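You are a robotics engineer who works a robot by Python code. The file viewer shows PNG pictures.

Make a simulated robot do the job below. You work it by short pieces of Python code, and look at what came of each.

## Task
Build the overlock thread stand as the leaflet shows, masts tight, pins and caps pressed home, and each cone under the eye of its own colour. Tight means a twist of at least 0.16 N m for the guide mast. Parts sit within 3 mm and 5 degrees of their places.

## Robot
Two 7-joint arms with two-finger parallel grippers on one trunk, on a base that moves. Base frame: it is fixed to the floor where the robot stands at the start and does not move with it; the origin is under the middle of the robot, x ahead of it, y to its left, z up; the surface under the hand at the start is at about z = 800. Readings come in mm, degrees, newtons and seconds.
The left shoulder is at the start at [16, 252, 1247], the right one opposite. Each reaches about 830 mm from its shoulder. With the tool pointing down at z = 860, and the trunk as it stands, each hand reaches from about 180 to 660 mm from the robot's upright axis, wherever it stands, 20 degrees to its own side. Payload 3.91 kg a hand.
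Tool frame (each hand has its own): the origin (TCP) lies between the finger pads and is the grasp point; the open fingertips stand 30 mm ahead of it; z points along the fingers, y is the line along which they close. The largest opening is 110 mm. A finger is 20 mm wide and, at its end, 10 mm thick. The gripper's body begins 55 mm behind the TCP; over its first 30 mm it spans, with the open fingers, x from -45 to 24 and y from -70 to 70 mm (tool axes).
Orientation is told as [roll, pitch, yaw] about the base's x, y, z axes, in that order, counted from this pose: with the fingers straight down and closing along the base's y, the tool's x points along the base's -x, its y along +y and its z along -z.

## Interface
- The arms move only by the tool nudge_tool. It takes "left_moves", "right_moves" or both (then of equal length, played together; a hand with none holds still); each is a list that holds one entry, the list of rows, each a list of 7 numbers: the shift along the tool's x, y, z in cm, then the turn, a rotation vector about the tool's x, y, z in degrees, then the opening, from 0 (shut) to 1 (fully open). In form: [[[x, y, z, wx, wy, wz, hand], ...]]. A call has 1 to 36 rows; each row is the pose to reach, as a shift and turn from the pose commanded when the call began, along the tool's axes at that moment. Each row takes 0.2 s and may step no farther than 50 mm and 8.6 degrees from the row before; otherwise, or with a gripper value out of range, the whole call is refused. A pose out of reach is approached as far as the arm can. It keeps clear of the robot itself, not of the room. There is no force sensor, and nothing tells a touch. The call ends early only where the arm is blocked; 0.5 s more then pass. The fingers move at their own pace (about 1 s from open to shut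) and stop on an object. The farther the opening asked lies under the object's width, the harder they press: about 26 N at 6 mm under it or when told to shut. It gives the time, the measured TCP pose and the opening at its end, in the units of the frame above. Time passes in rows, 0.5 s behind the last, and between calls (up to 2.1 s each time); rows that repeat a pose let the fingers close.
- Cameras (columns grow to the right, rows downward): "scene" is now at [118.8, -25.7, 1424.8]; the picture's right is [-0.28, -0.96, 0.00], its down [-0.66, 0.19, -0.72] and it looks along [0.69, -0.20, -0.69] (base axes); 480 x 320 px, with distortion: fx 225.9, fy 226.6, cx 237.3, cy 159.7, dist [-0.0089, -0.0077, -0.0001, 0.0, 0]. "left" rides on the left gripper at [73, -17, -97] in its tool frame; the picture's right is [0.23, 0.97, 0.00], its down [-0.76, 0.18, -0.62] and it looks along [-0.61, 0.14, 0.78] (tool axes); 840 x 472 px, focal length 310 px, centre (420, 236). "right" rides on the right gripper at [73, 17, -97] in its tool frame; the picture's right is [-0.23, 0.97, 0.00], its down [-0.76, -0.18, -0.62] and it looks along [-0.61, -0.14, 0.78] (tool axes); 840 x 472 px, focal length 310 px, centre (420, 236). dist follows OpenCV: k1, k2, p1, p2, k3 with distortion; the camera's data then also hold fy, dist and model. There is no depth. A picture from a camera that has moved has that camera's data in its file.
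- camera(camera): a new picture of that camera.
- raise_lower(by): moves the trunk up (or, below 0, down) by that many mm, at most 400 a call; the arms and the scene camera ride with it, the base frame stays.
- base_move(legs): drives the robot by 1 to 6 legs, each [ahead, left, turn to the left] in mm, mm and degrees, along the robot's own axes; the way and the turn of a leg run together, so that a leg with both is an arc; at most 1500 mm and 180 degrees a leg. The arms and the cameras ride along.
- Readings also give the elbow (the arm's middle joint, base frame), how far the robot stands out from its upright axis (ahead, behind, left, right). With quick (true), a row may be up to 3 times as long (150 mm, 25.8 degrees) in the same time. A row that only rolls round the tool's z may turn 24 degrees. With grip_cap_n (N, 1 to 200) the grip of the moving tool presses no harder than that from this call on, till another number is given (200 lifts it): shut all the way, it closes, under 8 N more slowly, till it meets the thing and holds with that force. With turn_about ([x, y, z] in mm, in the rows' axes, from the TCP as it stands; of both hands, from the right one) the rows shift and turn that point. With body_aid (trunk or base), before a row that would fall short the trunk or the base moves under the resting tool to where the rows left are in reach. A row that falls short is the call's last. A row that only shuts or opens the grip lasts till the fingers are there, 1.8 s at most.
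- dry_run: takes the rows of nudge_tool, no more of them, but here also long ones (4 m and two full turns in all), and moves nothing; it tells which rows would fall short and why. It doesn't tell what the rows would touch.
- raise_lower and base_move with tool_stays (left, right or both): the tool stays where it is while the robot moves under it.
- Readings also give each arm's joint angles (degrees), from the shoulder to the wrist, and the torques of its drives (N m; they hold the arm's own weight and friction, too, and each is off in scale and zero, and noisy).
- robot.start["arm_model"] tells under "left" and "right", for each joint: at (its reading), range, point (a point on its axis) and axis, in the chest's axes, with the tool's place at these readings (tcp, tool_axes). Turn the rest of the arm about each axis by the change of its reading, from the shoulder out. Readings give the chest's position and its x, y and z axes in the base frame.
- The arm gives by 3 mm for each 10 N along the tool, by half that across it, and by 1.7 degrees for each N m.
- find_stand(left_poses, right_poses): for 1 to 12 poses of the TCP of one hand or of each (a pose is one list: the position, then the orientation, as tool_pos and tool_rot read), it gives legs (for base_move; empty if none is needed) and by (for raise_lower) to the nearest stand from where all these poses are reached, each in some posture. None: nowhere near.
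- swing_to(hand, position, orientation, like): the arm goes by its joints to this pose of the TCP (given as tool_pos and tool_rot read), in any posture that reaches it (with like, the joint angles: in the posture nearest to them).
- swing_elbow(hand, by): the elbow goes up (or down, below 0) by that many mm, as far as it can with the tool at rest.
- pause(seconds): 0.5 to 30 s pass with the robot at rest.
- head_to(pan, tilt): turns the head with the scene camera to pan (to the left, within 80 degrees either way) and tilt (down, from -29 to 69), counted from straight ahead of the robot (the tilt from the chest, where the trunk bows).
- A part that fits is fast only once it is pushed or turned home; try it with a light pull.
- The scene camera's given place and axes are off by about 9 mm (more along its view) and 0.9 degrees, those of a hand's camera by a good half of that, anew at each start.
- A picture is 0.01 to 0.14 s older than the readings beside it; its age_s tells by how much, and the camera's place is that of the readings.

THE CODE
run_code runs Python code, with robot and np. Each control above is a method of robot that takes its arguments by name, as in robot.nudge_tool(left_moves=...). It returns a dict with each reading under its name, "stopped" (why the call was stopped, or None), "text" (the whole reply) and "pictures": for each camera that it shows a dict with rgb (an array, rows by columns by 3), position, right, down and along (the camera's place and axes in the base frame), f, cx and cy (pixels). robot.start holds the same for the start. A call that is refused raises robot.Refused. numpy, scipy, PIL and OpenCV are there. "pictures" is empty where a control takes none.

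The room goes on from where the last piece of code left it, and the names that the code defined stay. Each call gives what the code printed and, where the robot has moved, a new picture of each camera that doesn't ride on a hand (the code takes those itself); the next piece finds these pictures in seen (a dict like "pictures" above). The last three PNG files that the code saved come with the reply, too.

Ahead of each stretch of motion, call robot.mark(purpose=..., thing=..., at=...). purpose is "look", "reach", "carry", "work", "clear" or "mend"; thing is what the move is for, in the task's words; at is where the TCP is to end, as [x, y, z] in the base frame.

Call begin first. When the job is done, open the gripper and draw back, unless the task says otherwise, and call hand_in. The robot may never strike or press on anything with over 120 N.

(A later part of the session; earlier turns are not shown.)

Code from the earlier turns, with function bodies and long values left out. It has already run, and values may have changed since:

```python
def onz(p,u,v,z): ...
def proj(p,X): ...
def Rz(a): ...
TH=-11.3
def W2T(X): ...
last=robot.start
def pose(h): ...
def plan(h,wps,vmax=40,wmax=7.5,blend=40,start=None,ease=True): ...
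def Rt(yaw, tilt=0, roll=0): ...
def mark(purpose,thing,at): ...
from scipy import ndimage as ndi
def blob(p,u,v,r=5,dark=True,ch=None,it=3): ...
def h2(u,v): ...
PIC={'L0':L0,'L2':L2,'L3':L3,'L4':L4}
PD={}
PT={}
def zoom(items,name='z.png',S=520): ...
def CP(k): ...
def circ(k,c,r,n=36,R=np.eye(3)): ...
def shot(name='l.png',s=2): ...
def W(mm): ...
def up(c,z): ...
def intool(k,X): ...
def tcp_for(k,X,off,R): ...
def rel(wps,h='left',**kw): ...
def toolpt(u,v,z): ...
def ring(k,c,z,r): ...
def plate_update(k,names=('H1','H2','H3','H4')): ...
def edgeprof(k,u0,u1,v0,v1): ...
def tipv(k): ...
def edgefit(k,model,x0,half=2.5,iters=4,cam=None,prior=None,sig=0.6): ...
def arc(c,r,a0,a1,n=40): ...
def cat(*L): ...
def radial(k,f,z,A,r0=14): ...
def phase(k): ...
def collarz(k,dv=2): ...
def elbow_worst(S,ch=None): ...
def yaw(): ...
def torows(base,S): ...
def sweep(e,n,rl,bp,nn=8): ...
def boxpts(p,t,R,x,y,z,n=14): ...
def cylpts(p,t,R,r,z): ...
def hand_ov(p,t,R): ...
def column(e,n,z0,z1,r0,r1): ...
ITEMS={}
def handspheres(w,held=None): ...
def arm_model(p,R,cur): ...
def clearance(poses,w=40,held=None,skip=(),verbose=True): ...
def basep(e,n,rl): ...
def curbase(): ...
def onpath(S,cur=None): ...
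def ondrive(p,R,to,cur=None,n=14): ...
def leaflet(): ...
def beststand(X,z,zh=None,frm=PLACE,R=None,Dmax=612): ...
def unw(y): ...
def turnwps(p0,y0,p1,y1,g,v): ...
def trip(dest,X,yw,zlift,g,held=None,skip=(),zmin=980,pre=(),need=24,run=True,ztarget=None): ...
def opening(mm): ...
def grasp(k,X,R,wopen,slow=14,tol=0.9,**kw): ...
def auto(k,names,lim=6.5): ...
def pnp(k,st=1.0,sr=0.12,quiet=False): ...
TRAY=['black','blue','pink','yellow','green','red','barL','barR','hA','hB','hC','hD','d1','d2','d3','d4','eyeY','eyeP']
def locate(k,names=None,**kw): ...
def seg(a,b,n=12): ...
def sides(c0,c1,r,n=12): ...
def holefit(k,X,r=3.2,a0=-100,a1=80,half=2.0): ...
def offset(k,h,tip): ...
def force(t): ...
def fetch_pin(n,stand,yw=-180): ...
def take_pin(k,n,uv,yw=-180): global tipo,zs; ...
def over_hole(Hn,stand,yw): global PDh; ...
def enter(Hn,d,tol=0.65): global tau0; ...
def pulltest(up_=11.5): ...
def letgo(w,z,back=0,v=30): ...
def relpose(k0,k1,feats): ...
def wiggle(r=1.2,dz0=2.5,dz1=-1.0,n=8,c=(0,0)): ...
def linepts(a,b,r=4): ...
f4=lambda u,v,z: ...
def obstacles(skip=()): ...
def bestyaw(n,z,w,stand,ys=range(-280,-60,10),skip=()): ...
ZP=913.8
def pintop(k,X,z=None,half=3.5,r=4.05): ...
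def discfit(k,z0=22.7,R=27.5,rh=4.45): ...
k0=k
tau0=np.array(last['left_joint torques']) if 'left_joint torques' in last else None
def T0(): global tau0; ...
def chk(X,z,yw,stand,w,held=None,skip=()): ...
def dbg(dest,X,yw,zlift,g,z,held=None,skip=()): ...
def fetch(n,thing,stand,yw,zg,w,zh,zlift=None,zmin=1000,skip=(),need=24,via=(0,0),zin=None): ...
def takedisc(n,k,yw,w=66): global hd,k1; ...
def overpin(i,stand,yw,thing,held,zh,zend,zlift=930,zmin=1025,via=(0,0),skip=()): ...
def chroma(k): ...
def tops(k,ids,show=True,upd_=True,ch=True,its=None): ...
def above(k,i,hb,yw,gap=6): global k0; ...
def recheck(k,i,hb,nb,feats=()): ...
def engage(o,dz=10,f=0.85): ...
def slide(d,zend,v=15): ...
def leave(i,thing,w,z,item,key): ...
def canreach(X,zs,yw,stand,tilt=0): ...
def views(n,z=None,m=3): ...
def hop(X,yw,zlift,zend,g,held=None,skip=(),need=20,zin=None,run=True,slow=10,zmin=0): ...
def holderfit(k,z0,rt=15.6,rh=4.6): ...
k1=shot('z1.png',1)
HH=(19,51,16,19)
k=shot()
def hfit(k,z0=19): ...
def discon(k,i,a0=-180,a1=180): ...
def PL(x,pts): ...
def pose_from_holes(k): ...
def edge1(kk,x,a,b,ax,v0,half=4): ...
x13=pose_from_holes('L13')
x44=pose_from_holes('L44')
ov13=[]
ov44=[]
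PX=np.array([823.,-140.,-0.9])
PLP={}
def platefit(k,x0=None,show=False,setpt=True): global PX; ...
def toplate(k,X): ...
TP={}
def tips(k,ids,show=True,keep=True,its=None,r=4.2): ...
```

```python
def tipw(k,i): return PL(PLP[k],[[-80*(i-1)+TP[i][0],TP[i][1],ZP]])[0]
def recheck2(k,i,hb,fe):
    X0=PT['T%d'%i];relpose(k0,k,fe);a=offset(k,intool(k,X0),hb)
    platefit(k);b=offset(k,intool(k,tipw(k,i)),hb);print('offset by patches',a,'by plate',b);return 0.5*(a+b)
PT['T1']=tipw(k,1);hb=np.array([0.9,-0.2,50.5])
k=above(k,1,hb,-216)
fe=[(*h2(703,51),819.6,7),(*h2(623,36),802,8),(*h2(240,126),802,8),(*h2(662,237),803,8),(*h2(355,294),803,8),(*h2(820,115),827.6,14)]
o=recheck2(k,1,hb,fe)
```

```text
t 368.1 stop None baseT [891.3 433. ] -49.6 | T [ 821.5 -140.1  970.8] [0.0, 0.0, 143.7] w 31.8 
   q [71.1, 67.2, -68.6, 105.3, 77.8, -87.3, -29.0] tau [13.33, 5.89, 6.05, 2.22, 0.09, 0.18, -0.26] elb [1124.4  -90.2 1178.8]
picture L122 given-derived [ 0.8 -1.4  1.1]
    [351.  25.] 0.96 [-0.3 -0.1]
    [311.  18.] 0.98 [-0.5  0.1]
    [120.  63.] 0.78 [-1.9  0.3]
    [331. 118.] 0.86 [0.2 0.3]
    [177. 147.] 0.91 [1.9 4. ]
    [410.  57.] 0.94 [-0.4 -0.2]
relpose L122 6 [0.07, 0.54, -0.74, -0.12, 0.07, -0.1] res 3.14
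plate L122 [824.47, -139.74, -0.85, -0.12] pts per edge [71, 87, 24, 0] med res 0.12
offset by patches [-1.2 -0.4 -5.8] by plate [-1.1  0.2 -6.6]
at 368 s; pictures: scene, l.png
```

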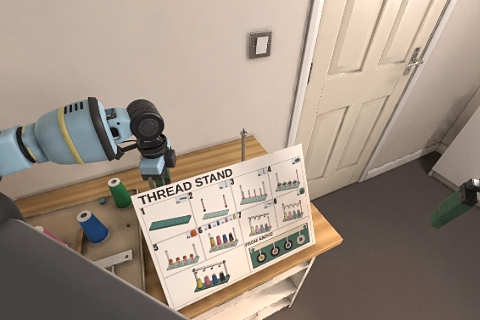

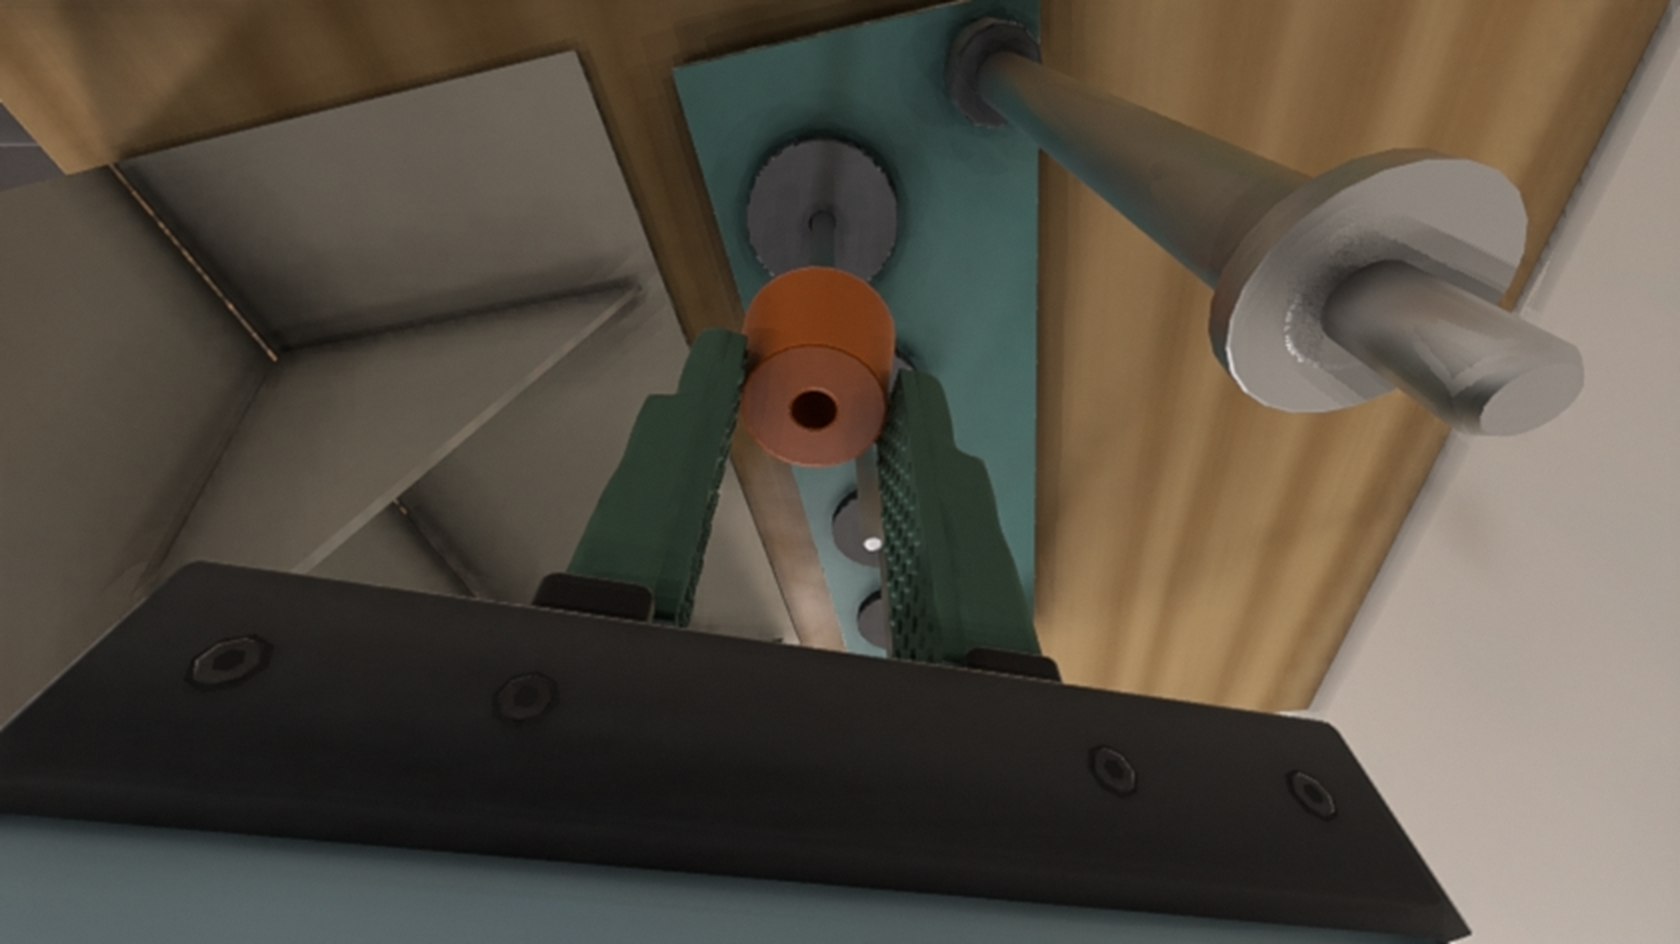

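```python
k,F=engage(o,dz=12.5,f=0.7)
x,E,M=hfit(k,18.5);platefit(k);print('to foot',offset(k,intool(k,up(PT['H1'],pose('left')[0][2]-50.5)),hb))
```

```text
t 369.8 stop None baseT [891.3 433. ] -49.5 | T [ 819.1 -138.9  957.4] [0.0, 0.0, 143.7] w 31.8 
   q [71.9, 66.8, -71.5, 104.7, 77.3, -85.1, -28.6] tau [13.62, 5.9, 5.53, 2.21, 0.14, 0.21, -0.26] elb [1122.1  -90.4 1180.1]
force [-0.   0.1 -0.1]
picture L123 given-derived [ 2.5 -0.6 -0.5]
holder top [ 0.5 -0.3 18.4] bottom [ 1.  -0.2]
plate L123 [823.79, -140.12, -0.78, -0.32] pts per edge [68, 91, 22, 0] med res 0.12
to foot [ 3.8 -1.  -0.3]
at 370 s; pictures: scene, z0.png, z.png
```

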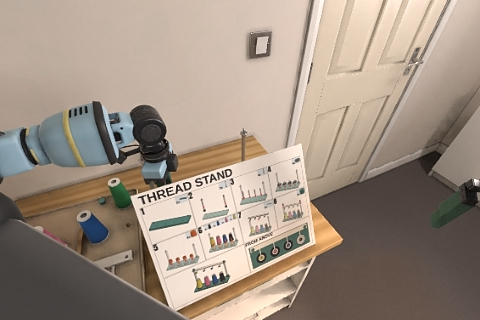

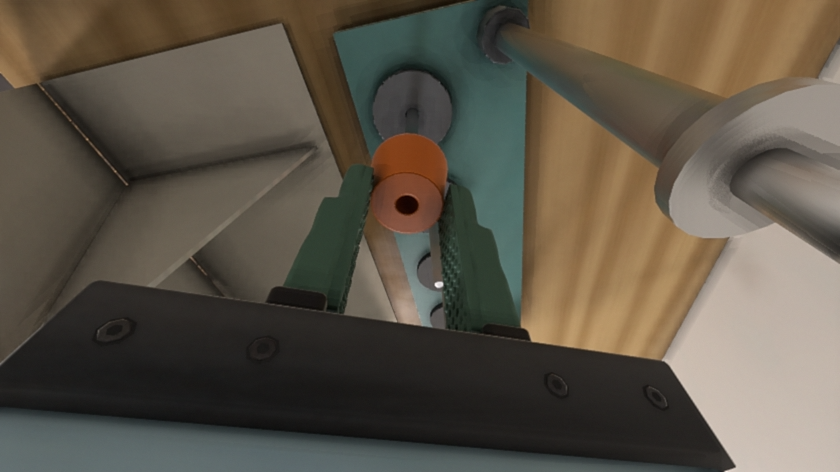

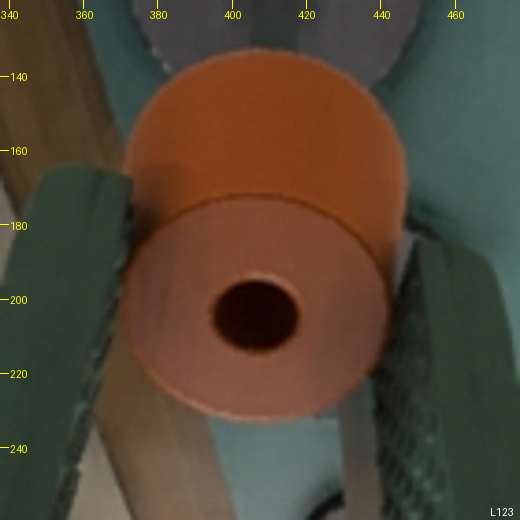

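```python
T0()
rel([((3.0,-0.8,-14),0.0,5),((3.0,-0.8,-42),0.0,12),((3.0,-0.8,-50),0.0,8)])
k=shot();x,E,M=hfit(k,18.5);platefit(k);print('to foot',offset(k,intool(k,up(PT['H1'],pose('left')[0][2]-50.5)),hb));tips(k,[1])
```

```text
t 371.8 stop None baseT [891.3 433. ] -49.6 | T [ 821.4 -141.2  909.1] [0.0, 0.0, 143.7] w 31.8 
   q [67.3, 65.1, -73.2, 101.1, 73.9, -79.3, -29.8] tau [13.33, 6.53, 5.64, 2.18, 0.2, 0.21, -0.26] elb [1119.3  -86.2 1162.5]
picture L124 given-derived [ 1.8 -1.1  1.1]
holder top [ 1.1 -0.3 17.7] bottom [ 1.2 -0.2]
plate L124 [824.3, -140.18, -0.8, -0.06] pts per edge [59, 77, 18, 0] med res 0.12
to foot [ 2.   1.2 -0.1]
L124 tip 1 off its foot [-5.9 -0.7] score 18.2
at 372 s; pictures: scene, l.png, z.png
```

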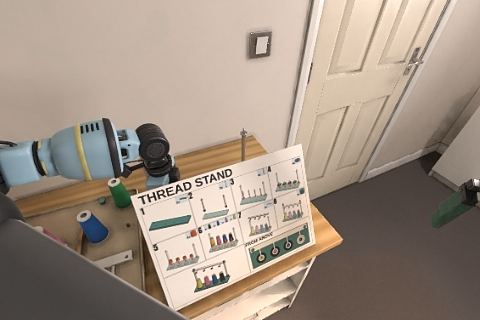

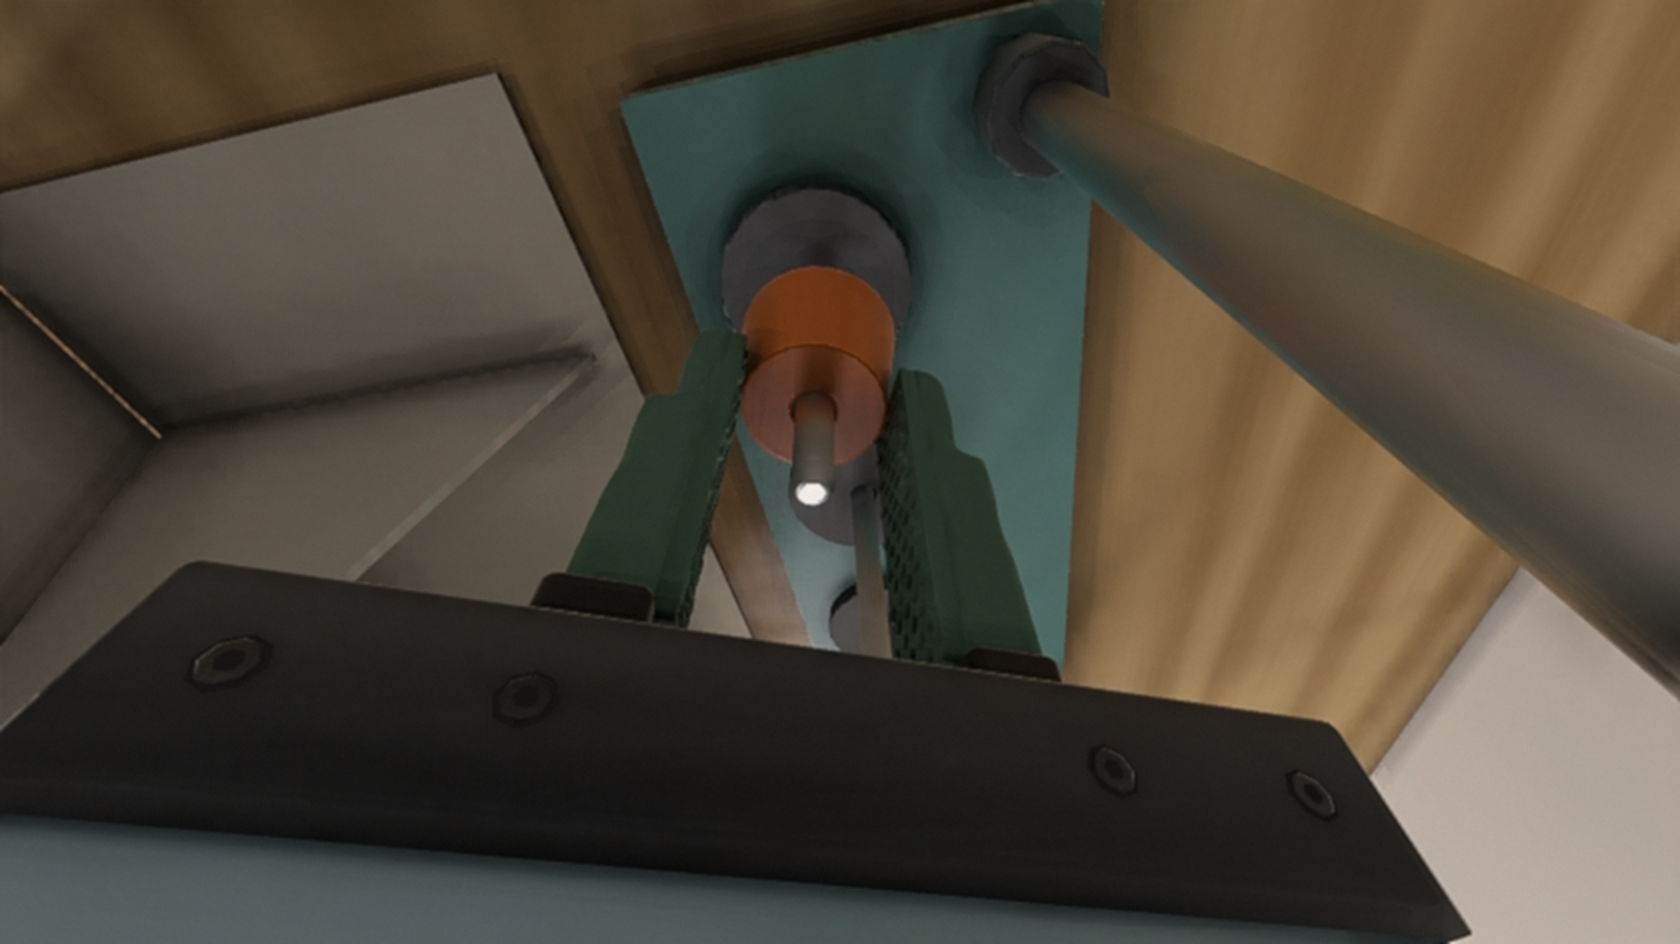

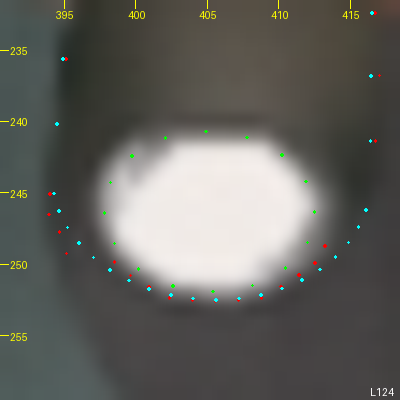

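```python
def tipray(kk,i,uv=None,r=4.2):
    """ray through the tip's flat, in plate axes"""
    if kk not in PLP: platefit(kk,setpt=False)
    X1=PL(PLP[kk],[[-80*(i-1),0,ZP]])[0]
    if uv is None: X=max((pintop(chroma(kk),X1+d,r=r) for d in ([0,0,0],[2.5,0,0],[-2.5,0,0],[0,2.5,0],[0,-2.5,0],[-4.5,0,0])),key=lambda b:b[3])[0]
    else:
        u,v=blob(255-PIC[kk]['rgb'] if False else dict(PIC[kk],rgb=255-PIC[kk]['rgb']),*h2(*uv),6);X=onz(CP(kk),u,v,ZP)
    o=toplate(kk,CP(kk)['position']);q=toplate(kk,X);s=(q-o)[:2]/(o[2]-q[2]);print(kk,i,'at ZP',np.round(q[:2]-[-80*(i-1),0],1),'slope',np.round(s,2));return q[:2]-[-80*(i-1),0],s
def trip3(rs):
    A=np.vstack([np.c_[np.eye(2),s] for q,s in rs]);b=np.concatenate([q for q,s in rs]);x=np.linalg.lstsq(A,b,rcond=None)[0];print('  => offset',np.round(x[:2],1),'dz',round(x[2],1),'res',np.round(A@x-b,1));return x
trip3([tipray('L111',2),tipray('L118',2,(873,537)),tipray('L122',2,(872,544))])
trip3([tipray('L103',3),tipray('L106',3),tipray('L107',3,(1087,488)),tipray('L111',3),tipray('L114',3,(887,563)),tipray('L121',3,(880,567))])
trip3([tipray('L96',4),tipray('L99',4),tipray('L100',4,(1077,472)),tipray('L106',4,(1163,419)),tipray('L107',4,(1275,568)),tipray('L114',4,(906,650))])
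trip3([tipray(kk,1) for kk in('L106','L107','L111','L114')])
trip3([tipray('L118',1),tipray('L121',1)])
tipray('L124',1,(811,492))
```

```text
L111 2 at ZP [-1.3 -2.5] slope [-0.2  0.4]
L118 2 at ZP [-3.2 -2.1] slope [-1.   0.1]
L122 2 at ZP [-3.2 -2.3] slope [-1.   0.1]
  => offset [-1.1 -2.7] dz 1.9 res [-0.2  0.6  0.1 -0.4  0.1 -0.2]
L103 3 at ZP [-3.8 -0.3] slope [-0.2  0.5]
L106 3 at ZP [-4.1  0. ] slope [-0.5  0.3]
L107 3 at ZP [-4.6  0.2] slope [-0.8  0.5]
L111 3 at ZP [-3.7  0.1] slope [-0.7  0.4]
L114 3 at ZP [-4.7  0.2] slope [-1.1  0.1]
L121 3 at ZP [-4.4  0.2] slope [-1.1  0.1]
  => offset [-3.8 -0.1] dz 0.6 res [-0.1  0.5 -0.   0.   0.3 -0.  -0.5  0.1  0.3 -0.3 -0.  -0.3]
L96 4 at ZP [ 2.8 -2. ] slope [-0.1  0.5]
L99 4 at ZP [ 1.8 -1.8] slope [-0.5  0.3]
L100 4 at ZP [ 1.1 -1.5] slope [-0.8  0.5]
L106 4 at ZP [ 1.4 -1.3] slope [-0.9  0.3]
L107 4 at ZP [ 0.7 -0.9] slope [-1.4  0.5]
L114 4 at ZP [ 0.1 -0. ] slope [-1.4  0.1]
  => offset [ 2.5 -1.7] dz 1.4 res [-0.5  0.9 -0.   0.5  0.3  0.4 -0.1 -0.  -0.1 -0.2  0.5 -1.6]
L106 1 at ZP [0.  0.4] slope [0.2 0.3]
L107 1 at ZP [-0.1  0.5] slope [0.4 0.5]
L111 1 at ZP [0.  0.1] slope [0.3 0.4]
L114 1 at ZP [-1.6  0.3] slope [-0.3  0.1]
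  => offset [-0.7 -0.2] dz 1.8 res [-0.3 -0.1  0.1  0.1 -0.1  0.4  0.3 -0.4]
L118 1 at ZP [-4.  -0.5] slope [-0.5  0.1]
L121 1 at ZP [-3.2 -0.4] slope [-0.3  0.1]
  => offset [-1.5 -1. ] dz 5.1 res [ 0.   0.1 -0.  -0.1]
L124 1 at ZP [-5.9 -0.8] slope [-0.8  0.2]
at 372 s; pictures: none, as the robot has not moved
```

```python
T0()
rel([((1.8,0.9,-10),0.0,6),((1.8,0.9,-24),0.0,10),((1.8,0.9,-30),0.0,4)])
print(force(tau0));k=shot();x,E,M=hfit(k,18.5);platefit(k);print('to foot',offset(k,intool(k,up(PT['H1'],827.6)),np.array([x[3],x[4],x[2]+32])))
```

```text
t 373.4 stop None baseT [891.3 433. ] -49.6 | T [ 824.4 -139.8  879.6] [0.0, -0.1, 143.7] w 31.8 
   q [64.4, 64.1, -74.1, 99.0, 72.0, -75.9, -30.3] tau [11.27, 6.3, 4.36, 2.23, 0.08, 0.24, -0.27] elb [1116.4  -83.3 1154.5]
[-0.  -0.2 -4.7]
picture L125 given-derived [1.5 0.2 1.2]
holder top [ 0.9 -0.2 18. ] bottom [ 1.  -0.3]
plate L125 [824.77, -140.11, -0.79, -0.29] pts per edge [37, 63, 0, 0] med res 0.12
to foot [-0.5 -0.2 -2.3]
at 373 s; pictures: scene, l.png
```

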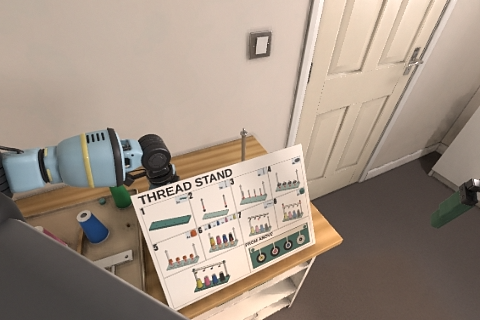

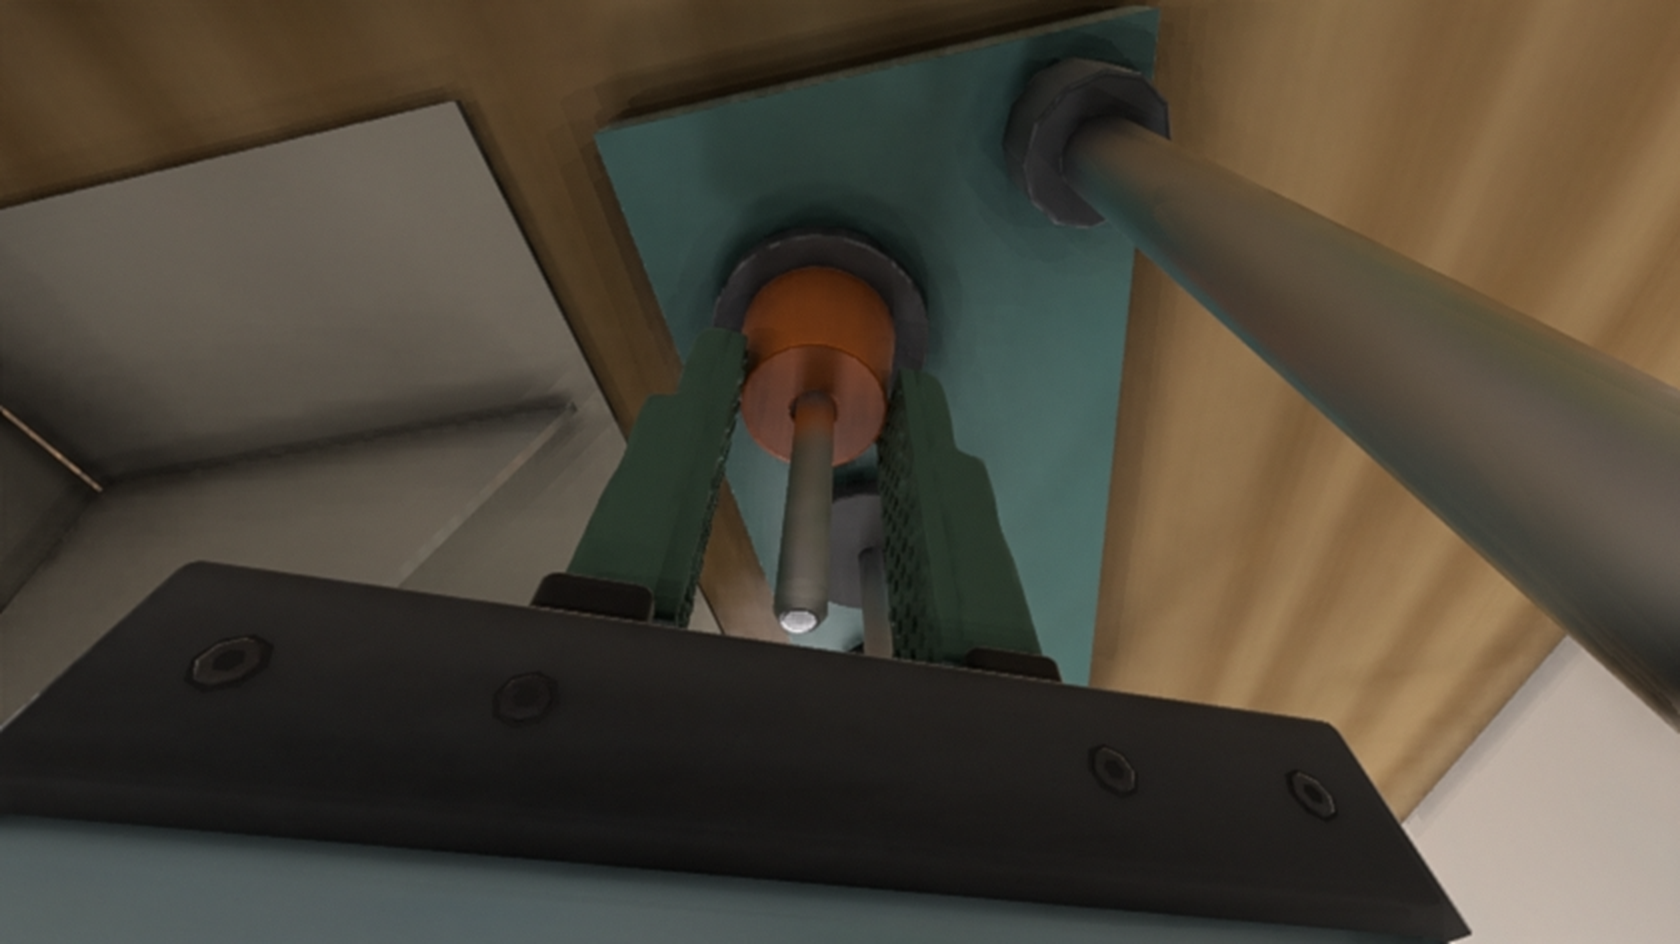

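```python
for dz in (0,1,2,3): print(dz,toolpt(*h2(799,619),18.2-54.2-dz))
kb=k
mark('clear','cone holder on the left-hand pin',up(PT['H1'],975))
letgo(46,975,back=-1.0)
ITEMS['D1']=np.array([*W2T(PT['H1'])[:2],820,860,27.5,16])
k=shot();platefit(k);tips(k,[1])
```

```text
0 [ -0.2  -0.5 -36. ]
1 [  1.   -0.7 -37. ]
2 [  2.3  -0.9 -38. ]
3 [  3.5  -1.1 -39. ]
t 375.2 stop None baseT [891.3 433. ] -49.6 | T [ 823.4 -139.1  973.8] [0.0, -0.1, 143.7] w 46.0 
   q [71.5, 67.7, -68.5, 105.9, 78.2, -87.5, -28.8] tau [14.0, 5.73, 5.47, 1.99, 0.17, 0.05, -0.29] elb [1123.8  -86.3 1183.2]
picture L126 given-derived [1.2 0.3 0.3]
plate L126 [824.68, -140.09, -0.79, -0.65] pts per edge [103, 61, 26, 0] med res 0.13
L126 tip 1 off its foot [-1.8  1. ] score 26.9
at 375 s; pictures: scene, l.png, z.png
```

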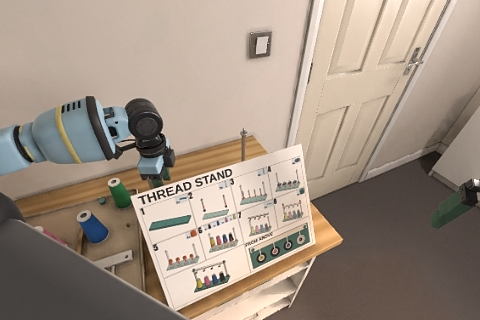

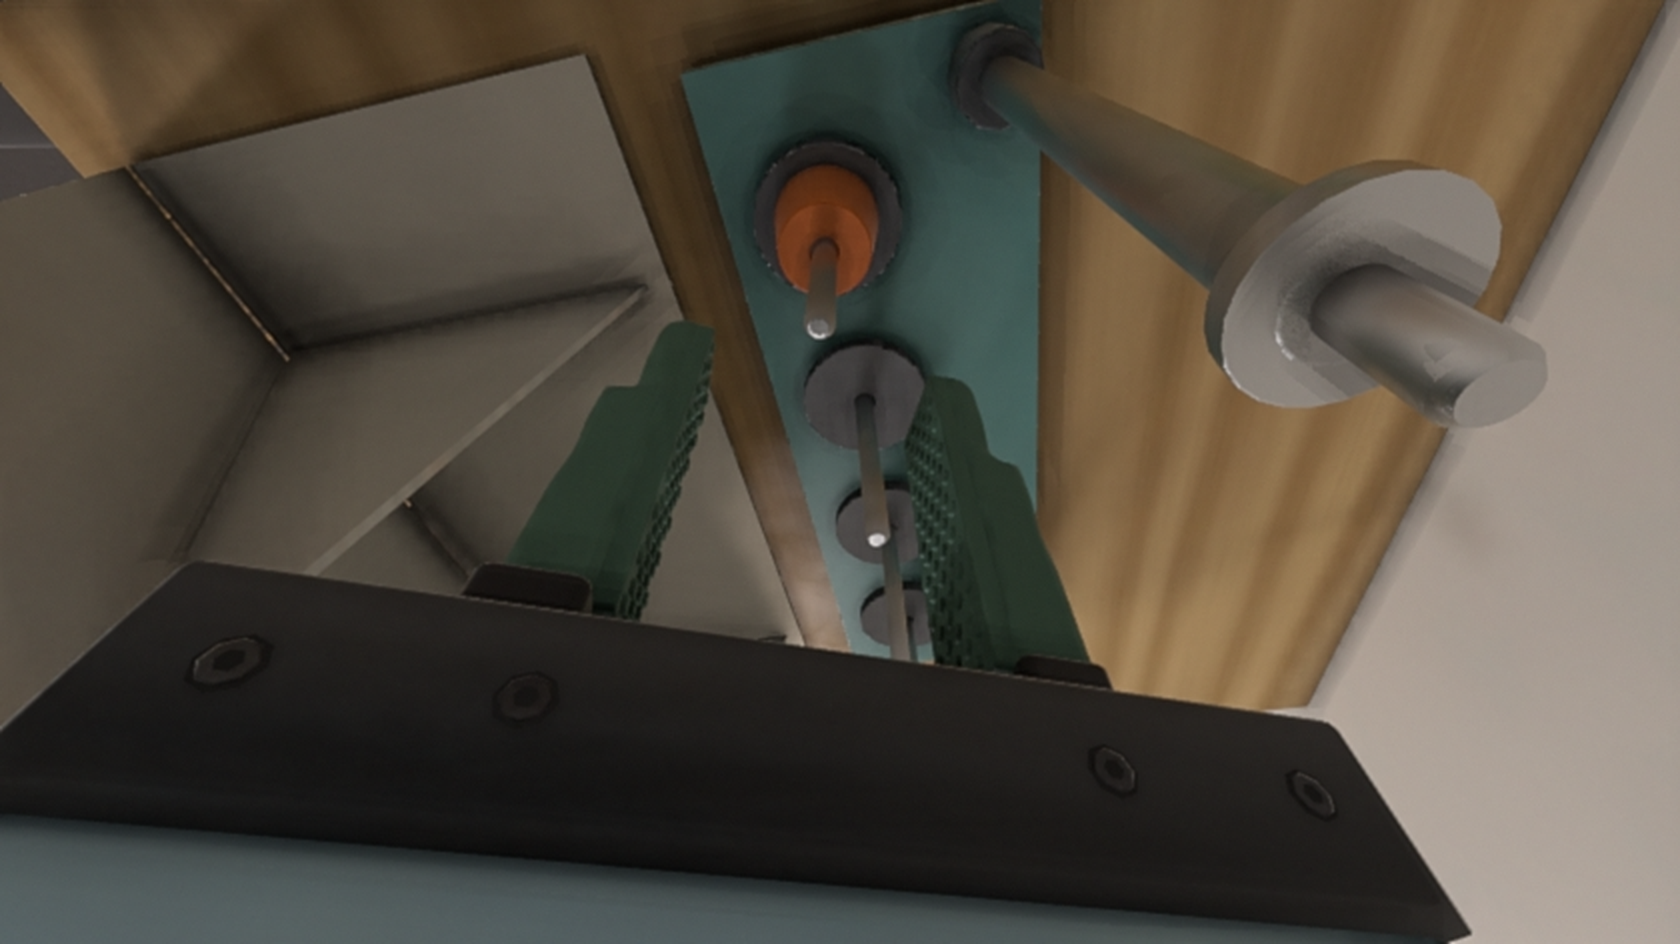

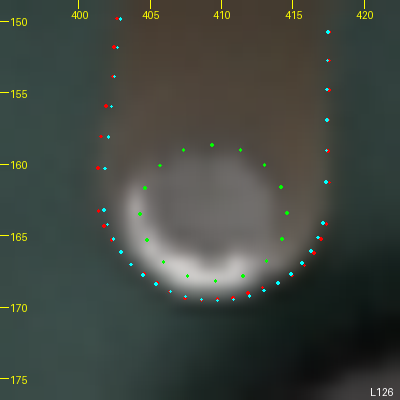

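```python
ZP=915.0
for st in ((865,470,-24),(850,480,-24),(870,460,-30),(855,470,-27)):
    for yw in (-275,-265):
        print('hC',st,yw,end=' ');chk(PT['hC'],856,yw,st,46,None,['hC'])
for st in ((805,510,-9),(820,490,-18),(830,470,-24)):
    for yw in (-280,-265):
        print('hB',st,yw,end=' ');chk(PT['hB'],856,yw,st,46,None,['hB'])
for st in ((830,510,-12),(830,490,-21),(830,470,-30)):
    for yw in (-285,-270):
        print('hA',st,yw,end=' ');chk(PT['hA'],856,yw,st,46,None,['hA'])
```

```text
hC (865, 470, -24) -275 clear [('finger/rim', 15), ('forearm/endwall', 21), ('body/endwall', 25), ('elbow/endwall', 28), ('wrist/endwall', 30)] reach 562 596 q2 77 83
hC (865, 470, -24) -265 clear [('finger/rim', 15), ('cam/endwall', 20), ('forearm/endwall', 21), ('body/endwall', 25), ('elbow/endwall', 28)] reach 562 596 q2 77 83
hC (850, 480, -24) -275 clear [('finger/rim', 15), ('body/endwall', 25), ('forearm/endwall', 29), ('wrist/endwall', 30), ('cam/endwall', 33)] reach 578 612 q2 74 81
hC (850, 480, -24) -265 clear [('finger/rim', 15), ('cam/endwall', 20), ('body/endwall', 25), ('forearm/endwall', 29), ('wrist/endwall', 30)] reach 578 612 q2 74 81
hC (870, 460, -30) -275 clear [('finger/rim', 15), ('forearm/endwall', 17), ('elbow/endwall', 19), ('body/endwall', 25), ('wrist/endwall', 30)] reach 539 575 q2 90 95
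hC (870, 460, -30) -265 clear [('finger/rim', 15), ('forearm/endwall', 17), ('elbow/endwall', 19), ('cam/endwall', 20), ('body/endwall', 25)] reach 539 575 q2 90 95
hC (855, 470, -27) -275 clear [('finger/rim', 15), ('forearm/endwall', 24), ('body/endwall', 25), ('wrist/endwall', 30), ('cam/endwall', 33)] reach 561 595 q2 82 88
hC (855, 470, -27) -265 clear [('finger/rim', 15), ('cam/endwall', 20), ('forearm/endwall', 24), ('body/endwall', 25), ('wrist/endwall', 30)] reach 561 595 q2 82 88
hB (805, 510, -9) -280 clear [('finger/hA', 28), ('finger/rim', 29), ('elbow/endwall', 38), ('body/hA', 73), ('forearm/endwall', 75)] reach 422 468 q2 77 80
hB (805, 510, -9) -265 clear [('finger/rim', 24), ('finger/hA', 30), ('elbow/endwall', 38), ('cam/yellow', 64), ('body/hA', 74)] reach 422 468 q2 77 80
hB (820, 490, -18) -280 clear [('elbow/endwall', 22), ('finger/hA', 28), ('finger/rim', 29), ('forearm/endwall', 62), ('body/hA', 73)] reach 369 420 q2 95 97
hB (820, 490, -18) -265 clear [('elbow/endwall', 22), ('finger/rim', 24), ('finger/hA', 30), ('forearm/endwall', 62), ('cam/yellow', 64)] reach 369 420 q2 95 97
hB (830, 470, -24) -280 clear [('elbow/endwall', 18), ('finger/hA', 28), ('finger/rim', 29), ('forearm/endwall', 59), ('body/hA', 73)] reach 331 387 q2 108 111
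hB (830, 470, -24) -265 clear [('elbow/endwall', 18), ('finger/rim', 24), ('finger/hA', 30), ('forearm/endwall', 59), ('cam/yellow', 64)] reach 331 387 q2 108 111
hA (830, 510, -12) -285 clear [('finger/rim', 22), ('finger/hB', 28), ('body/black', 31), ('elbow/endwall', 33), ('finger/black', 44)] reach 363 415 q2 73 76
hA (830, 510, -12) -270 clear [('finger/rim', 18), ('finger/hB', 29), ('body/black', 33), ('elbow/endwall', 33), ('finger/black', 44)] reach 363 415 q2 73 76
hA (830, 490, -21) -285 clear [('finger/rim', 22), ('elbow/endwall', 27), ('finger/hB', 28), ('body/black', 31), ('finger/black', 44)] reach 310 370 q2 92 94
hA (830, 490, -21) -270 clear [('finger/rim', 18), ('elbow/endwall', 27), ('finger/hB', 29), ('body/black', 33), ('finger/black', 44)] reach 310 370 q2 92 94
hA (830, 470, -30) -285 clear [('finger/rim', 22), ('finger/hB', 28), ('body/black', 31), ('elbow/endwall', 33), ('finger/black', 44)] reach 266 333 q2 113 114
hA (830, 470, -30) -270 clear [('finger/rim', 18), ('finger/hB', 29), ('body/black', 33), ('elbow/endwall', 33), ('finger/black', 44)] reach 266 333 q2 113 114
at 375 s; pictures: none, as the robot has not moved
```

```python
k=fetch('hC','orange cone holder',(855,475,-25),-275,856,46,908,zlift=1020,via=(-35,15),zin=985)
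```

```text
transit z 1140 T [1092.4 -304.2 1140. ] yaw -216 -300
clear [('finger/sL', 16), ('cam/backwall', 28), ('elbow/endwall', 38), ('forearm/endwall', 45), ('body/endwall', 60)] reach 431 544 q2 67 86
t 378.4 stop None baseT [891.3 433. ] -49.6 | T [1093.7 -304.8 1141.5] [-0.3, -0.2, 60.6] w 46.0 
   q [80.7, 90.7, -55.8, 75.8, 86.4, -104.5, -163.8] tau [7.0, 7.44, 5.17, 1.66, 0.06, 0.23, -0.2] elb [1235.6  -42.  1260.7]
t 380.2 stop None baseT [855.6 470.8] -24.7 | T [1350.5 -109.6 1141.2] [-0.4, -0.1, 85.6] w 46.0 
   q [80.7, 90.8, -55.9, 76.1, 86.4, -104.4, -163.5] tau [8.39, 6.81, 5.33, 0.86, 0.11, 0.06, -0.25] elb [1369.6  190.9 1258. ]
clear [('finger/rim', 15), ('body/endwall', 25), ('forearm/endwall', 25), ('wrist/endwall', 30), ('elbow/endwall', 32)] reach 542 600 q2 78 87
t 383.4 stop None baseT [855.5 471. ] -24.7 | T [1377.4 -122.6  908.2] [-0.4, 0.1, 85.2] w 46.0 
   q [33.8, 80.8, -39.4, 61.2, 89.6, -72.3, -172.6] tau [8.42, 18.47, 4.34, 0.72, 0.18, 0.2, -0.2] elb [1351.   171.2 1194. ]
picture L127 given-derived [ 2.4 -0.6 -0.1]
pnp L127 ['hC'] [-0.46, -0.04, -0.01, -0.0, 0.02, 0.01] maxres 0.02
hC in tool [ 4.1 -1.9 69.2]
at 383 s; pictures: scene, l.png
```

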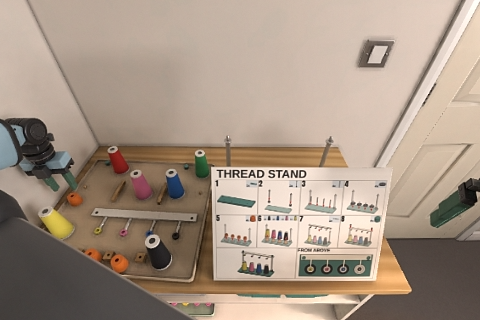

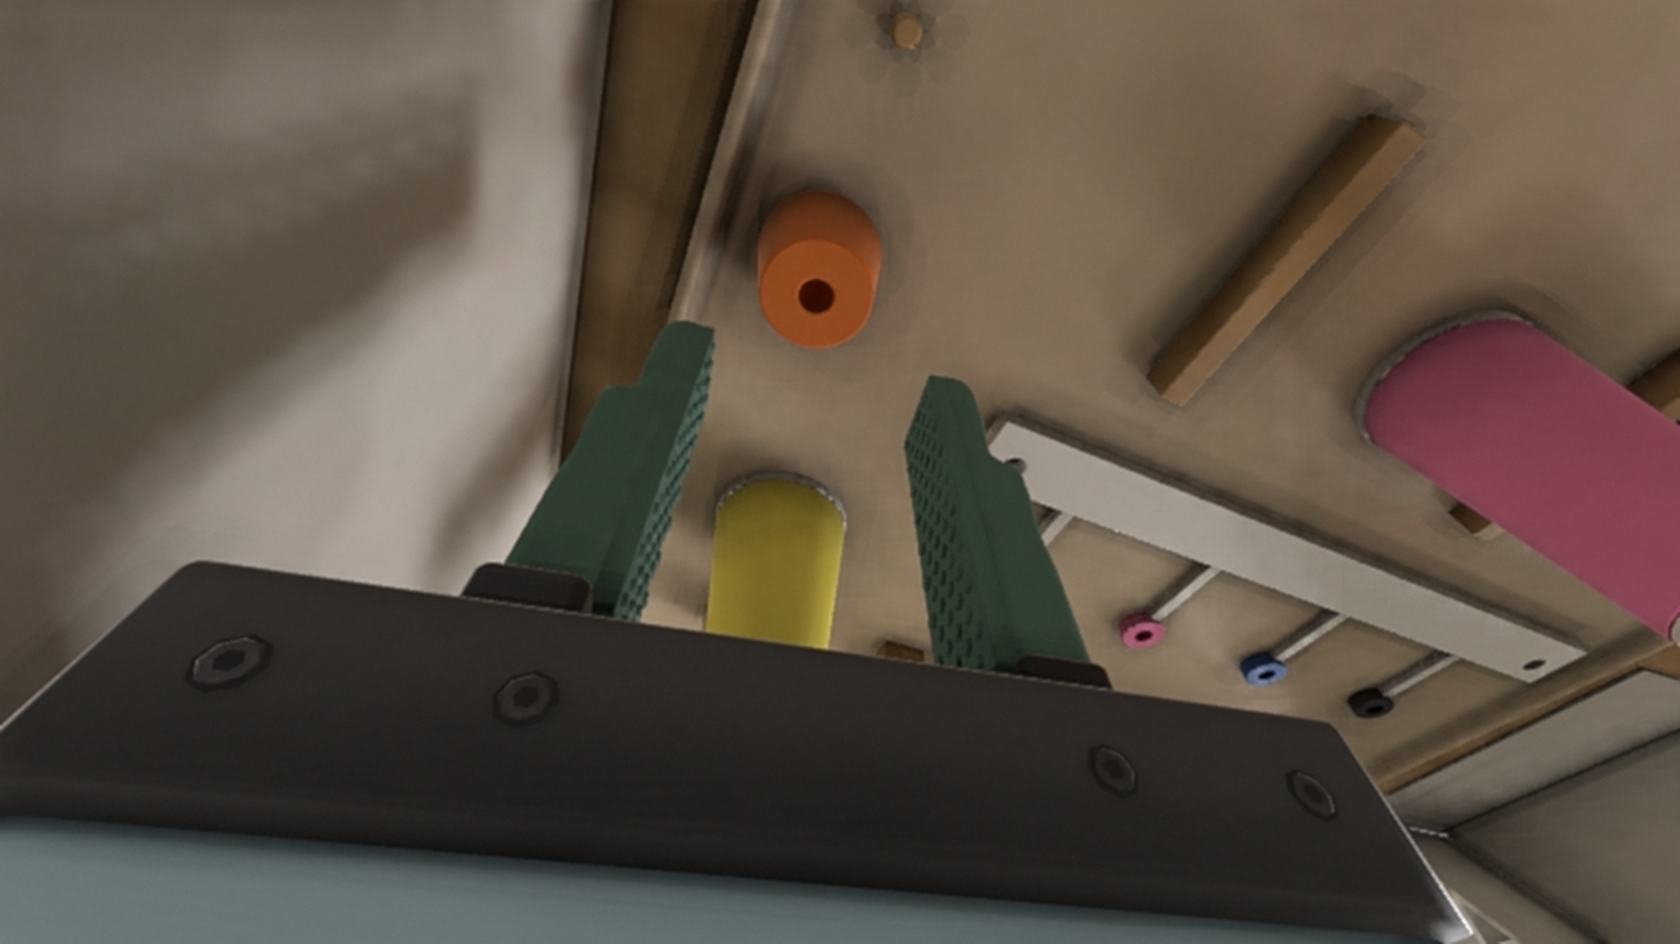

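```python
print([j['range'] for j in robot.start['arm_model']['left']['joints']] if 'joints' in robot.start['arm_model']['left'] else robot.start['arm_model']['left'].keys())
def takeholder(n,k,yw,zg=856.5,w=46):
    global k1,hx
    grasp(k,up(PT[n],zg),Rt(yw),w)
    k1=shot('z1.png',1);hx,E,M=hfit(k1,18)
    if not 29<last['left_width']<35 or np.linalg.norm(hx[:2])>4: raise RuntimeError('grip?')
    del ITEMS[n];TRAY.remove(n)
takeholder('hC',k,-271)
k=overpin(2,(890,432,-50),-268,'orange cone holder onto the second pin from the left',HH,1035,879,zlift=975)
platefit(k);tips(k,[1,2,3]);hx,E,M=hfit(k,hx[2])
```

```text
dict_keys(['at', 'range', 'point', 'axis', 'slides', 'tcp', 'tool_axes'])
DRY: left hand would fall short: row 3, 4, 5, 6 (row 3: joint 7 at its end (1 is at the shoulder); short by 13.0 mm and 1.0 degrees; another posture of the arm reaches the last pose; with body_aid the robot looks for a place from which the rows are in reach)
Traceback (most recent call last):
  File "code179", line 8, in <module>
    takeholder('hC',k,-271)
    ~~~~~~~~~~^^^^^^^^^^^^^
  File "code179", line 4, in takeholder
    grasp(k,up(PT[n],zg),Rt(yw),w)
    ~~~~~^^^^^^^^^^^^^^^^^^^^^^^^^
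  File "code84", line 5, in grasp
    go([(c+[0,0,slow],R,W(wopen),28),(c,R,W(wopen),6)])
    ~~^^^^^^^^^^^^^^^^^^^^^^^^^^^^^^^^^^^^^^^^^^^^^^^^^
  File "code21", line 7, in go
    if 'every row' not in r['text']: print('DRY:',r['text'][:600]);raise RuntimeError('not in reach')
                                                                   ^^^^^^^^^^^^^^^^^^^^^^^^^^^^^^^^^^
RuntimeError: not in reach
at 383 s; pictures: scene
```

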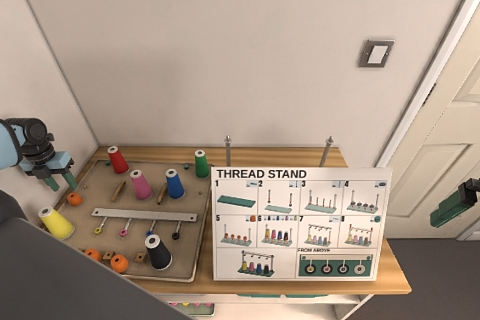

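```python
print(robot.start['arm_model']['left']['range'])
for yw in (-268,-265,-262,-259,-256):
    R=Rt(yw);c=tcp_for(k,up(PT['hC'],856.5),np.zeros(3),R);S=plan('left',[(c+[0,0,14],R,W(46),28),(c,R,W(46),6)])
    r=robot.dry_run(left_moves=[torows(pose('left'),S)]);print(yw,r['text'][:140],end=' | ');clearance(onpath(S),46,None,['hC'])
print('wall from picture',[W2T(onz(CP(k),*h2(u,v),800))[:2] for u,v in((611,20),(590,230),(566,450))])
```

```text
[[-66.0, 170.0], [-23.0, 147.0], [-147.0, 147.0], [2.0, 144.0], [-164.0, 164.0], [-115.0, 115.0], [-172.0, 172.0]]
-268 every row is in reach | clear [('finger/rim', 16), ('cam/endwall', 23), ('body/endwall', 24), ('wrist/endwall', 30), ('forearm/endwall', 32)] reach 584 601 q2 78 81
-265 every row is in reach | clear [('finger/rim', 16), ('cam/endwall', 19), ('body/endwall', 24), ('wrist/endwall', 30), ('forearm/endwall', 32)] reach 584 601 q2 78 81
-262 every row is in reach | clear [('cam/endwall', 15), ('finger/rim', 16), ('body/endwall', 24), ('wrist/endwall', 30), ('forearm/endwall', 32)] reach 583 601 q2 78 81
-259 every row is in reach | clear [('cam/endwall', 12), ('finger/rim', 16), ('body/endwall', 25), ('wrist/endwall', 30), ('forearm/endwall', 32)] reach 583 601 q2 78 81
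-256 every row is in reach | clear [('cam/endwall', 8), ('finger/rim', 16), ('body/endwall', 25), ('wrist/endwall', 30), ('forearm/endwall', 31)] reach 582 601 q2 78 82
wall from picture [array([1450.7, -164.1]), array([1450.3, -107. ]), array([1450.3,  -14.8])]
at 383 s; pictures: scene
```

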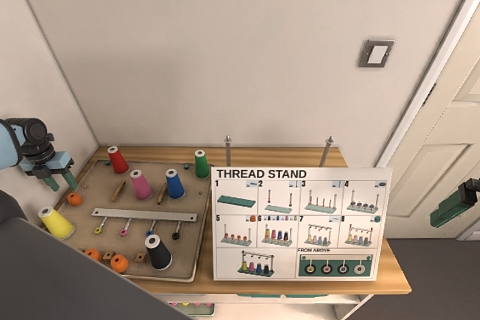

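```python
takeholder('hC',k,-267)
k=overpin(2,(890,432,-50),-268,'orange cone holder onto the second pin from the left',HH,1035,879,zlift=975)
platefit(k);tips(k,[1,2,3]);hx,E,M=hfit(k,hx[2])
```

```text
t 384.8 stop None baseT [855.5 471. ] -24.7 | T [1380.5 -130.3  857. ] [0.4, -0.2, 92.8] w 46.0 
   q [36.4, 72.2, -39.5, 49.7, 85.8, -70.7, -171.0] tau [9.55, 17.64, 3.62, 1.31, 0.15, 0.25, -0.3] elb [1326.5  152.8 1153.3]
off in tool [-3.8 -0.7  0.5]
t 385.5 stop None baseT [855.5 471. ] -24.7 | T [1381.2 -125.9  855.8] [0.4, -0.3, 92.8] w 31.3 
   q [35.1, 73.0, -39.4, 51.1, 86.5, -70.1, -170.3] tau [9.49, 17.78, 3.46, 0.55, 0.21, 0.08, -0.29] elb [1329.6  156.2 1153.9]
picture L128 given-derived [ 1.1 -1.1  1.1]
holder top [-0.4  0.1 17.6] bottom [-0.1 -0. ]
transit z 1025 T [ 968.1 -107.4 1025. ] yaw -267 -243
clear [('finger/sL', 35), ('held/sL', 37), ('elbow/endwall', 40), ('forearm/endwall', 44), ('held/pink', 47)] reach 465 552 q2 52 84
t 388.9 stop None baseT [855.5 471. ] -24.7 | T [ 966.6 -107.1 1022.4] [0.1, 0.2, 117.1] w 31.3 
   q [67.4, 50.9, -49.3, 96.4, 70.7, -105.2, -81.3] tau [16.31, 5.37, 6.05, 2.68, 0.24, 0.07, -0.26] elb [1210.9   67.4 1140.7]
t 390.6 stop None baseT [890.8 432.7] -50.4 | T [ 741.3 -140.2 1023.1] [0.1, 0.1, 92.0] w 31.3 
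   q [67.3, 50.9, -49.2, 96.2, 70.7, -105.2, -81.1] tau [15.91, 6.42, 5.3, 3.84, 0.26, 0.29, -0.28] elb [1040.   -88.2 1139.1]
clear [('body/P1', 30), ('body/P3', 30), ('held/D3', 33), ('finger/D1', 34), ('forearm/leaflet', 37)] reach 471 504 q2 49 52
t 392.0 stop None baseT [891.  432.8] -50.4 | T [ 745.  -138.1 1035.3] [0.1, 0.0, 91.9] w 31.3 
   q [73.2, 53.8, -56.0, 97.2, 75.4, -102.8, -79.4] tau [15.89, 4.98, 5.59, 2.76, 0.1, 0.23, -0.23] elb [1046.1  -98.9 1163.2]
picture L129 given-derived [ 2.9 -1.1 -1.4]
plate L129 [823.44, -139.17, -0.76, 0.54] pts per edge [105, 64, 12, 24] med res 0.13
L129 tip 1 off its foot [-0.5  0.9] score 24.4
L129 tip 2 off its foot [-1.2 -2.5] score 24.4
L129 tip 3 off its foot [-2.9 -0.3] score 27.0
holder top [ 0.1  0.2 16.6] bottom [ 0.7 -0.3]
at 392 s; pictures: scene, z1.png, l.png, z.png
```

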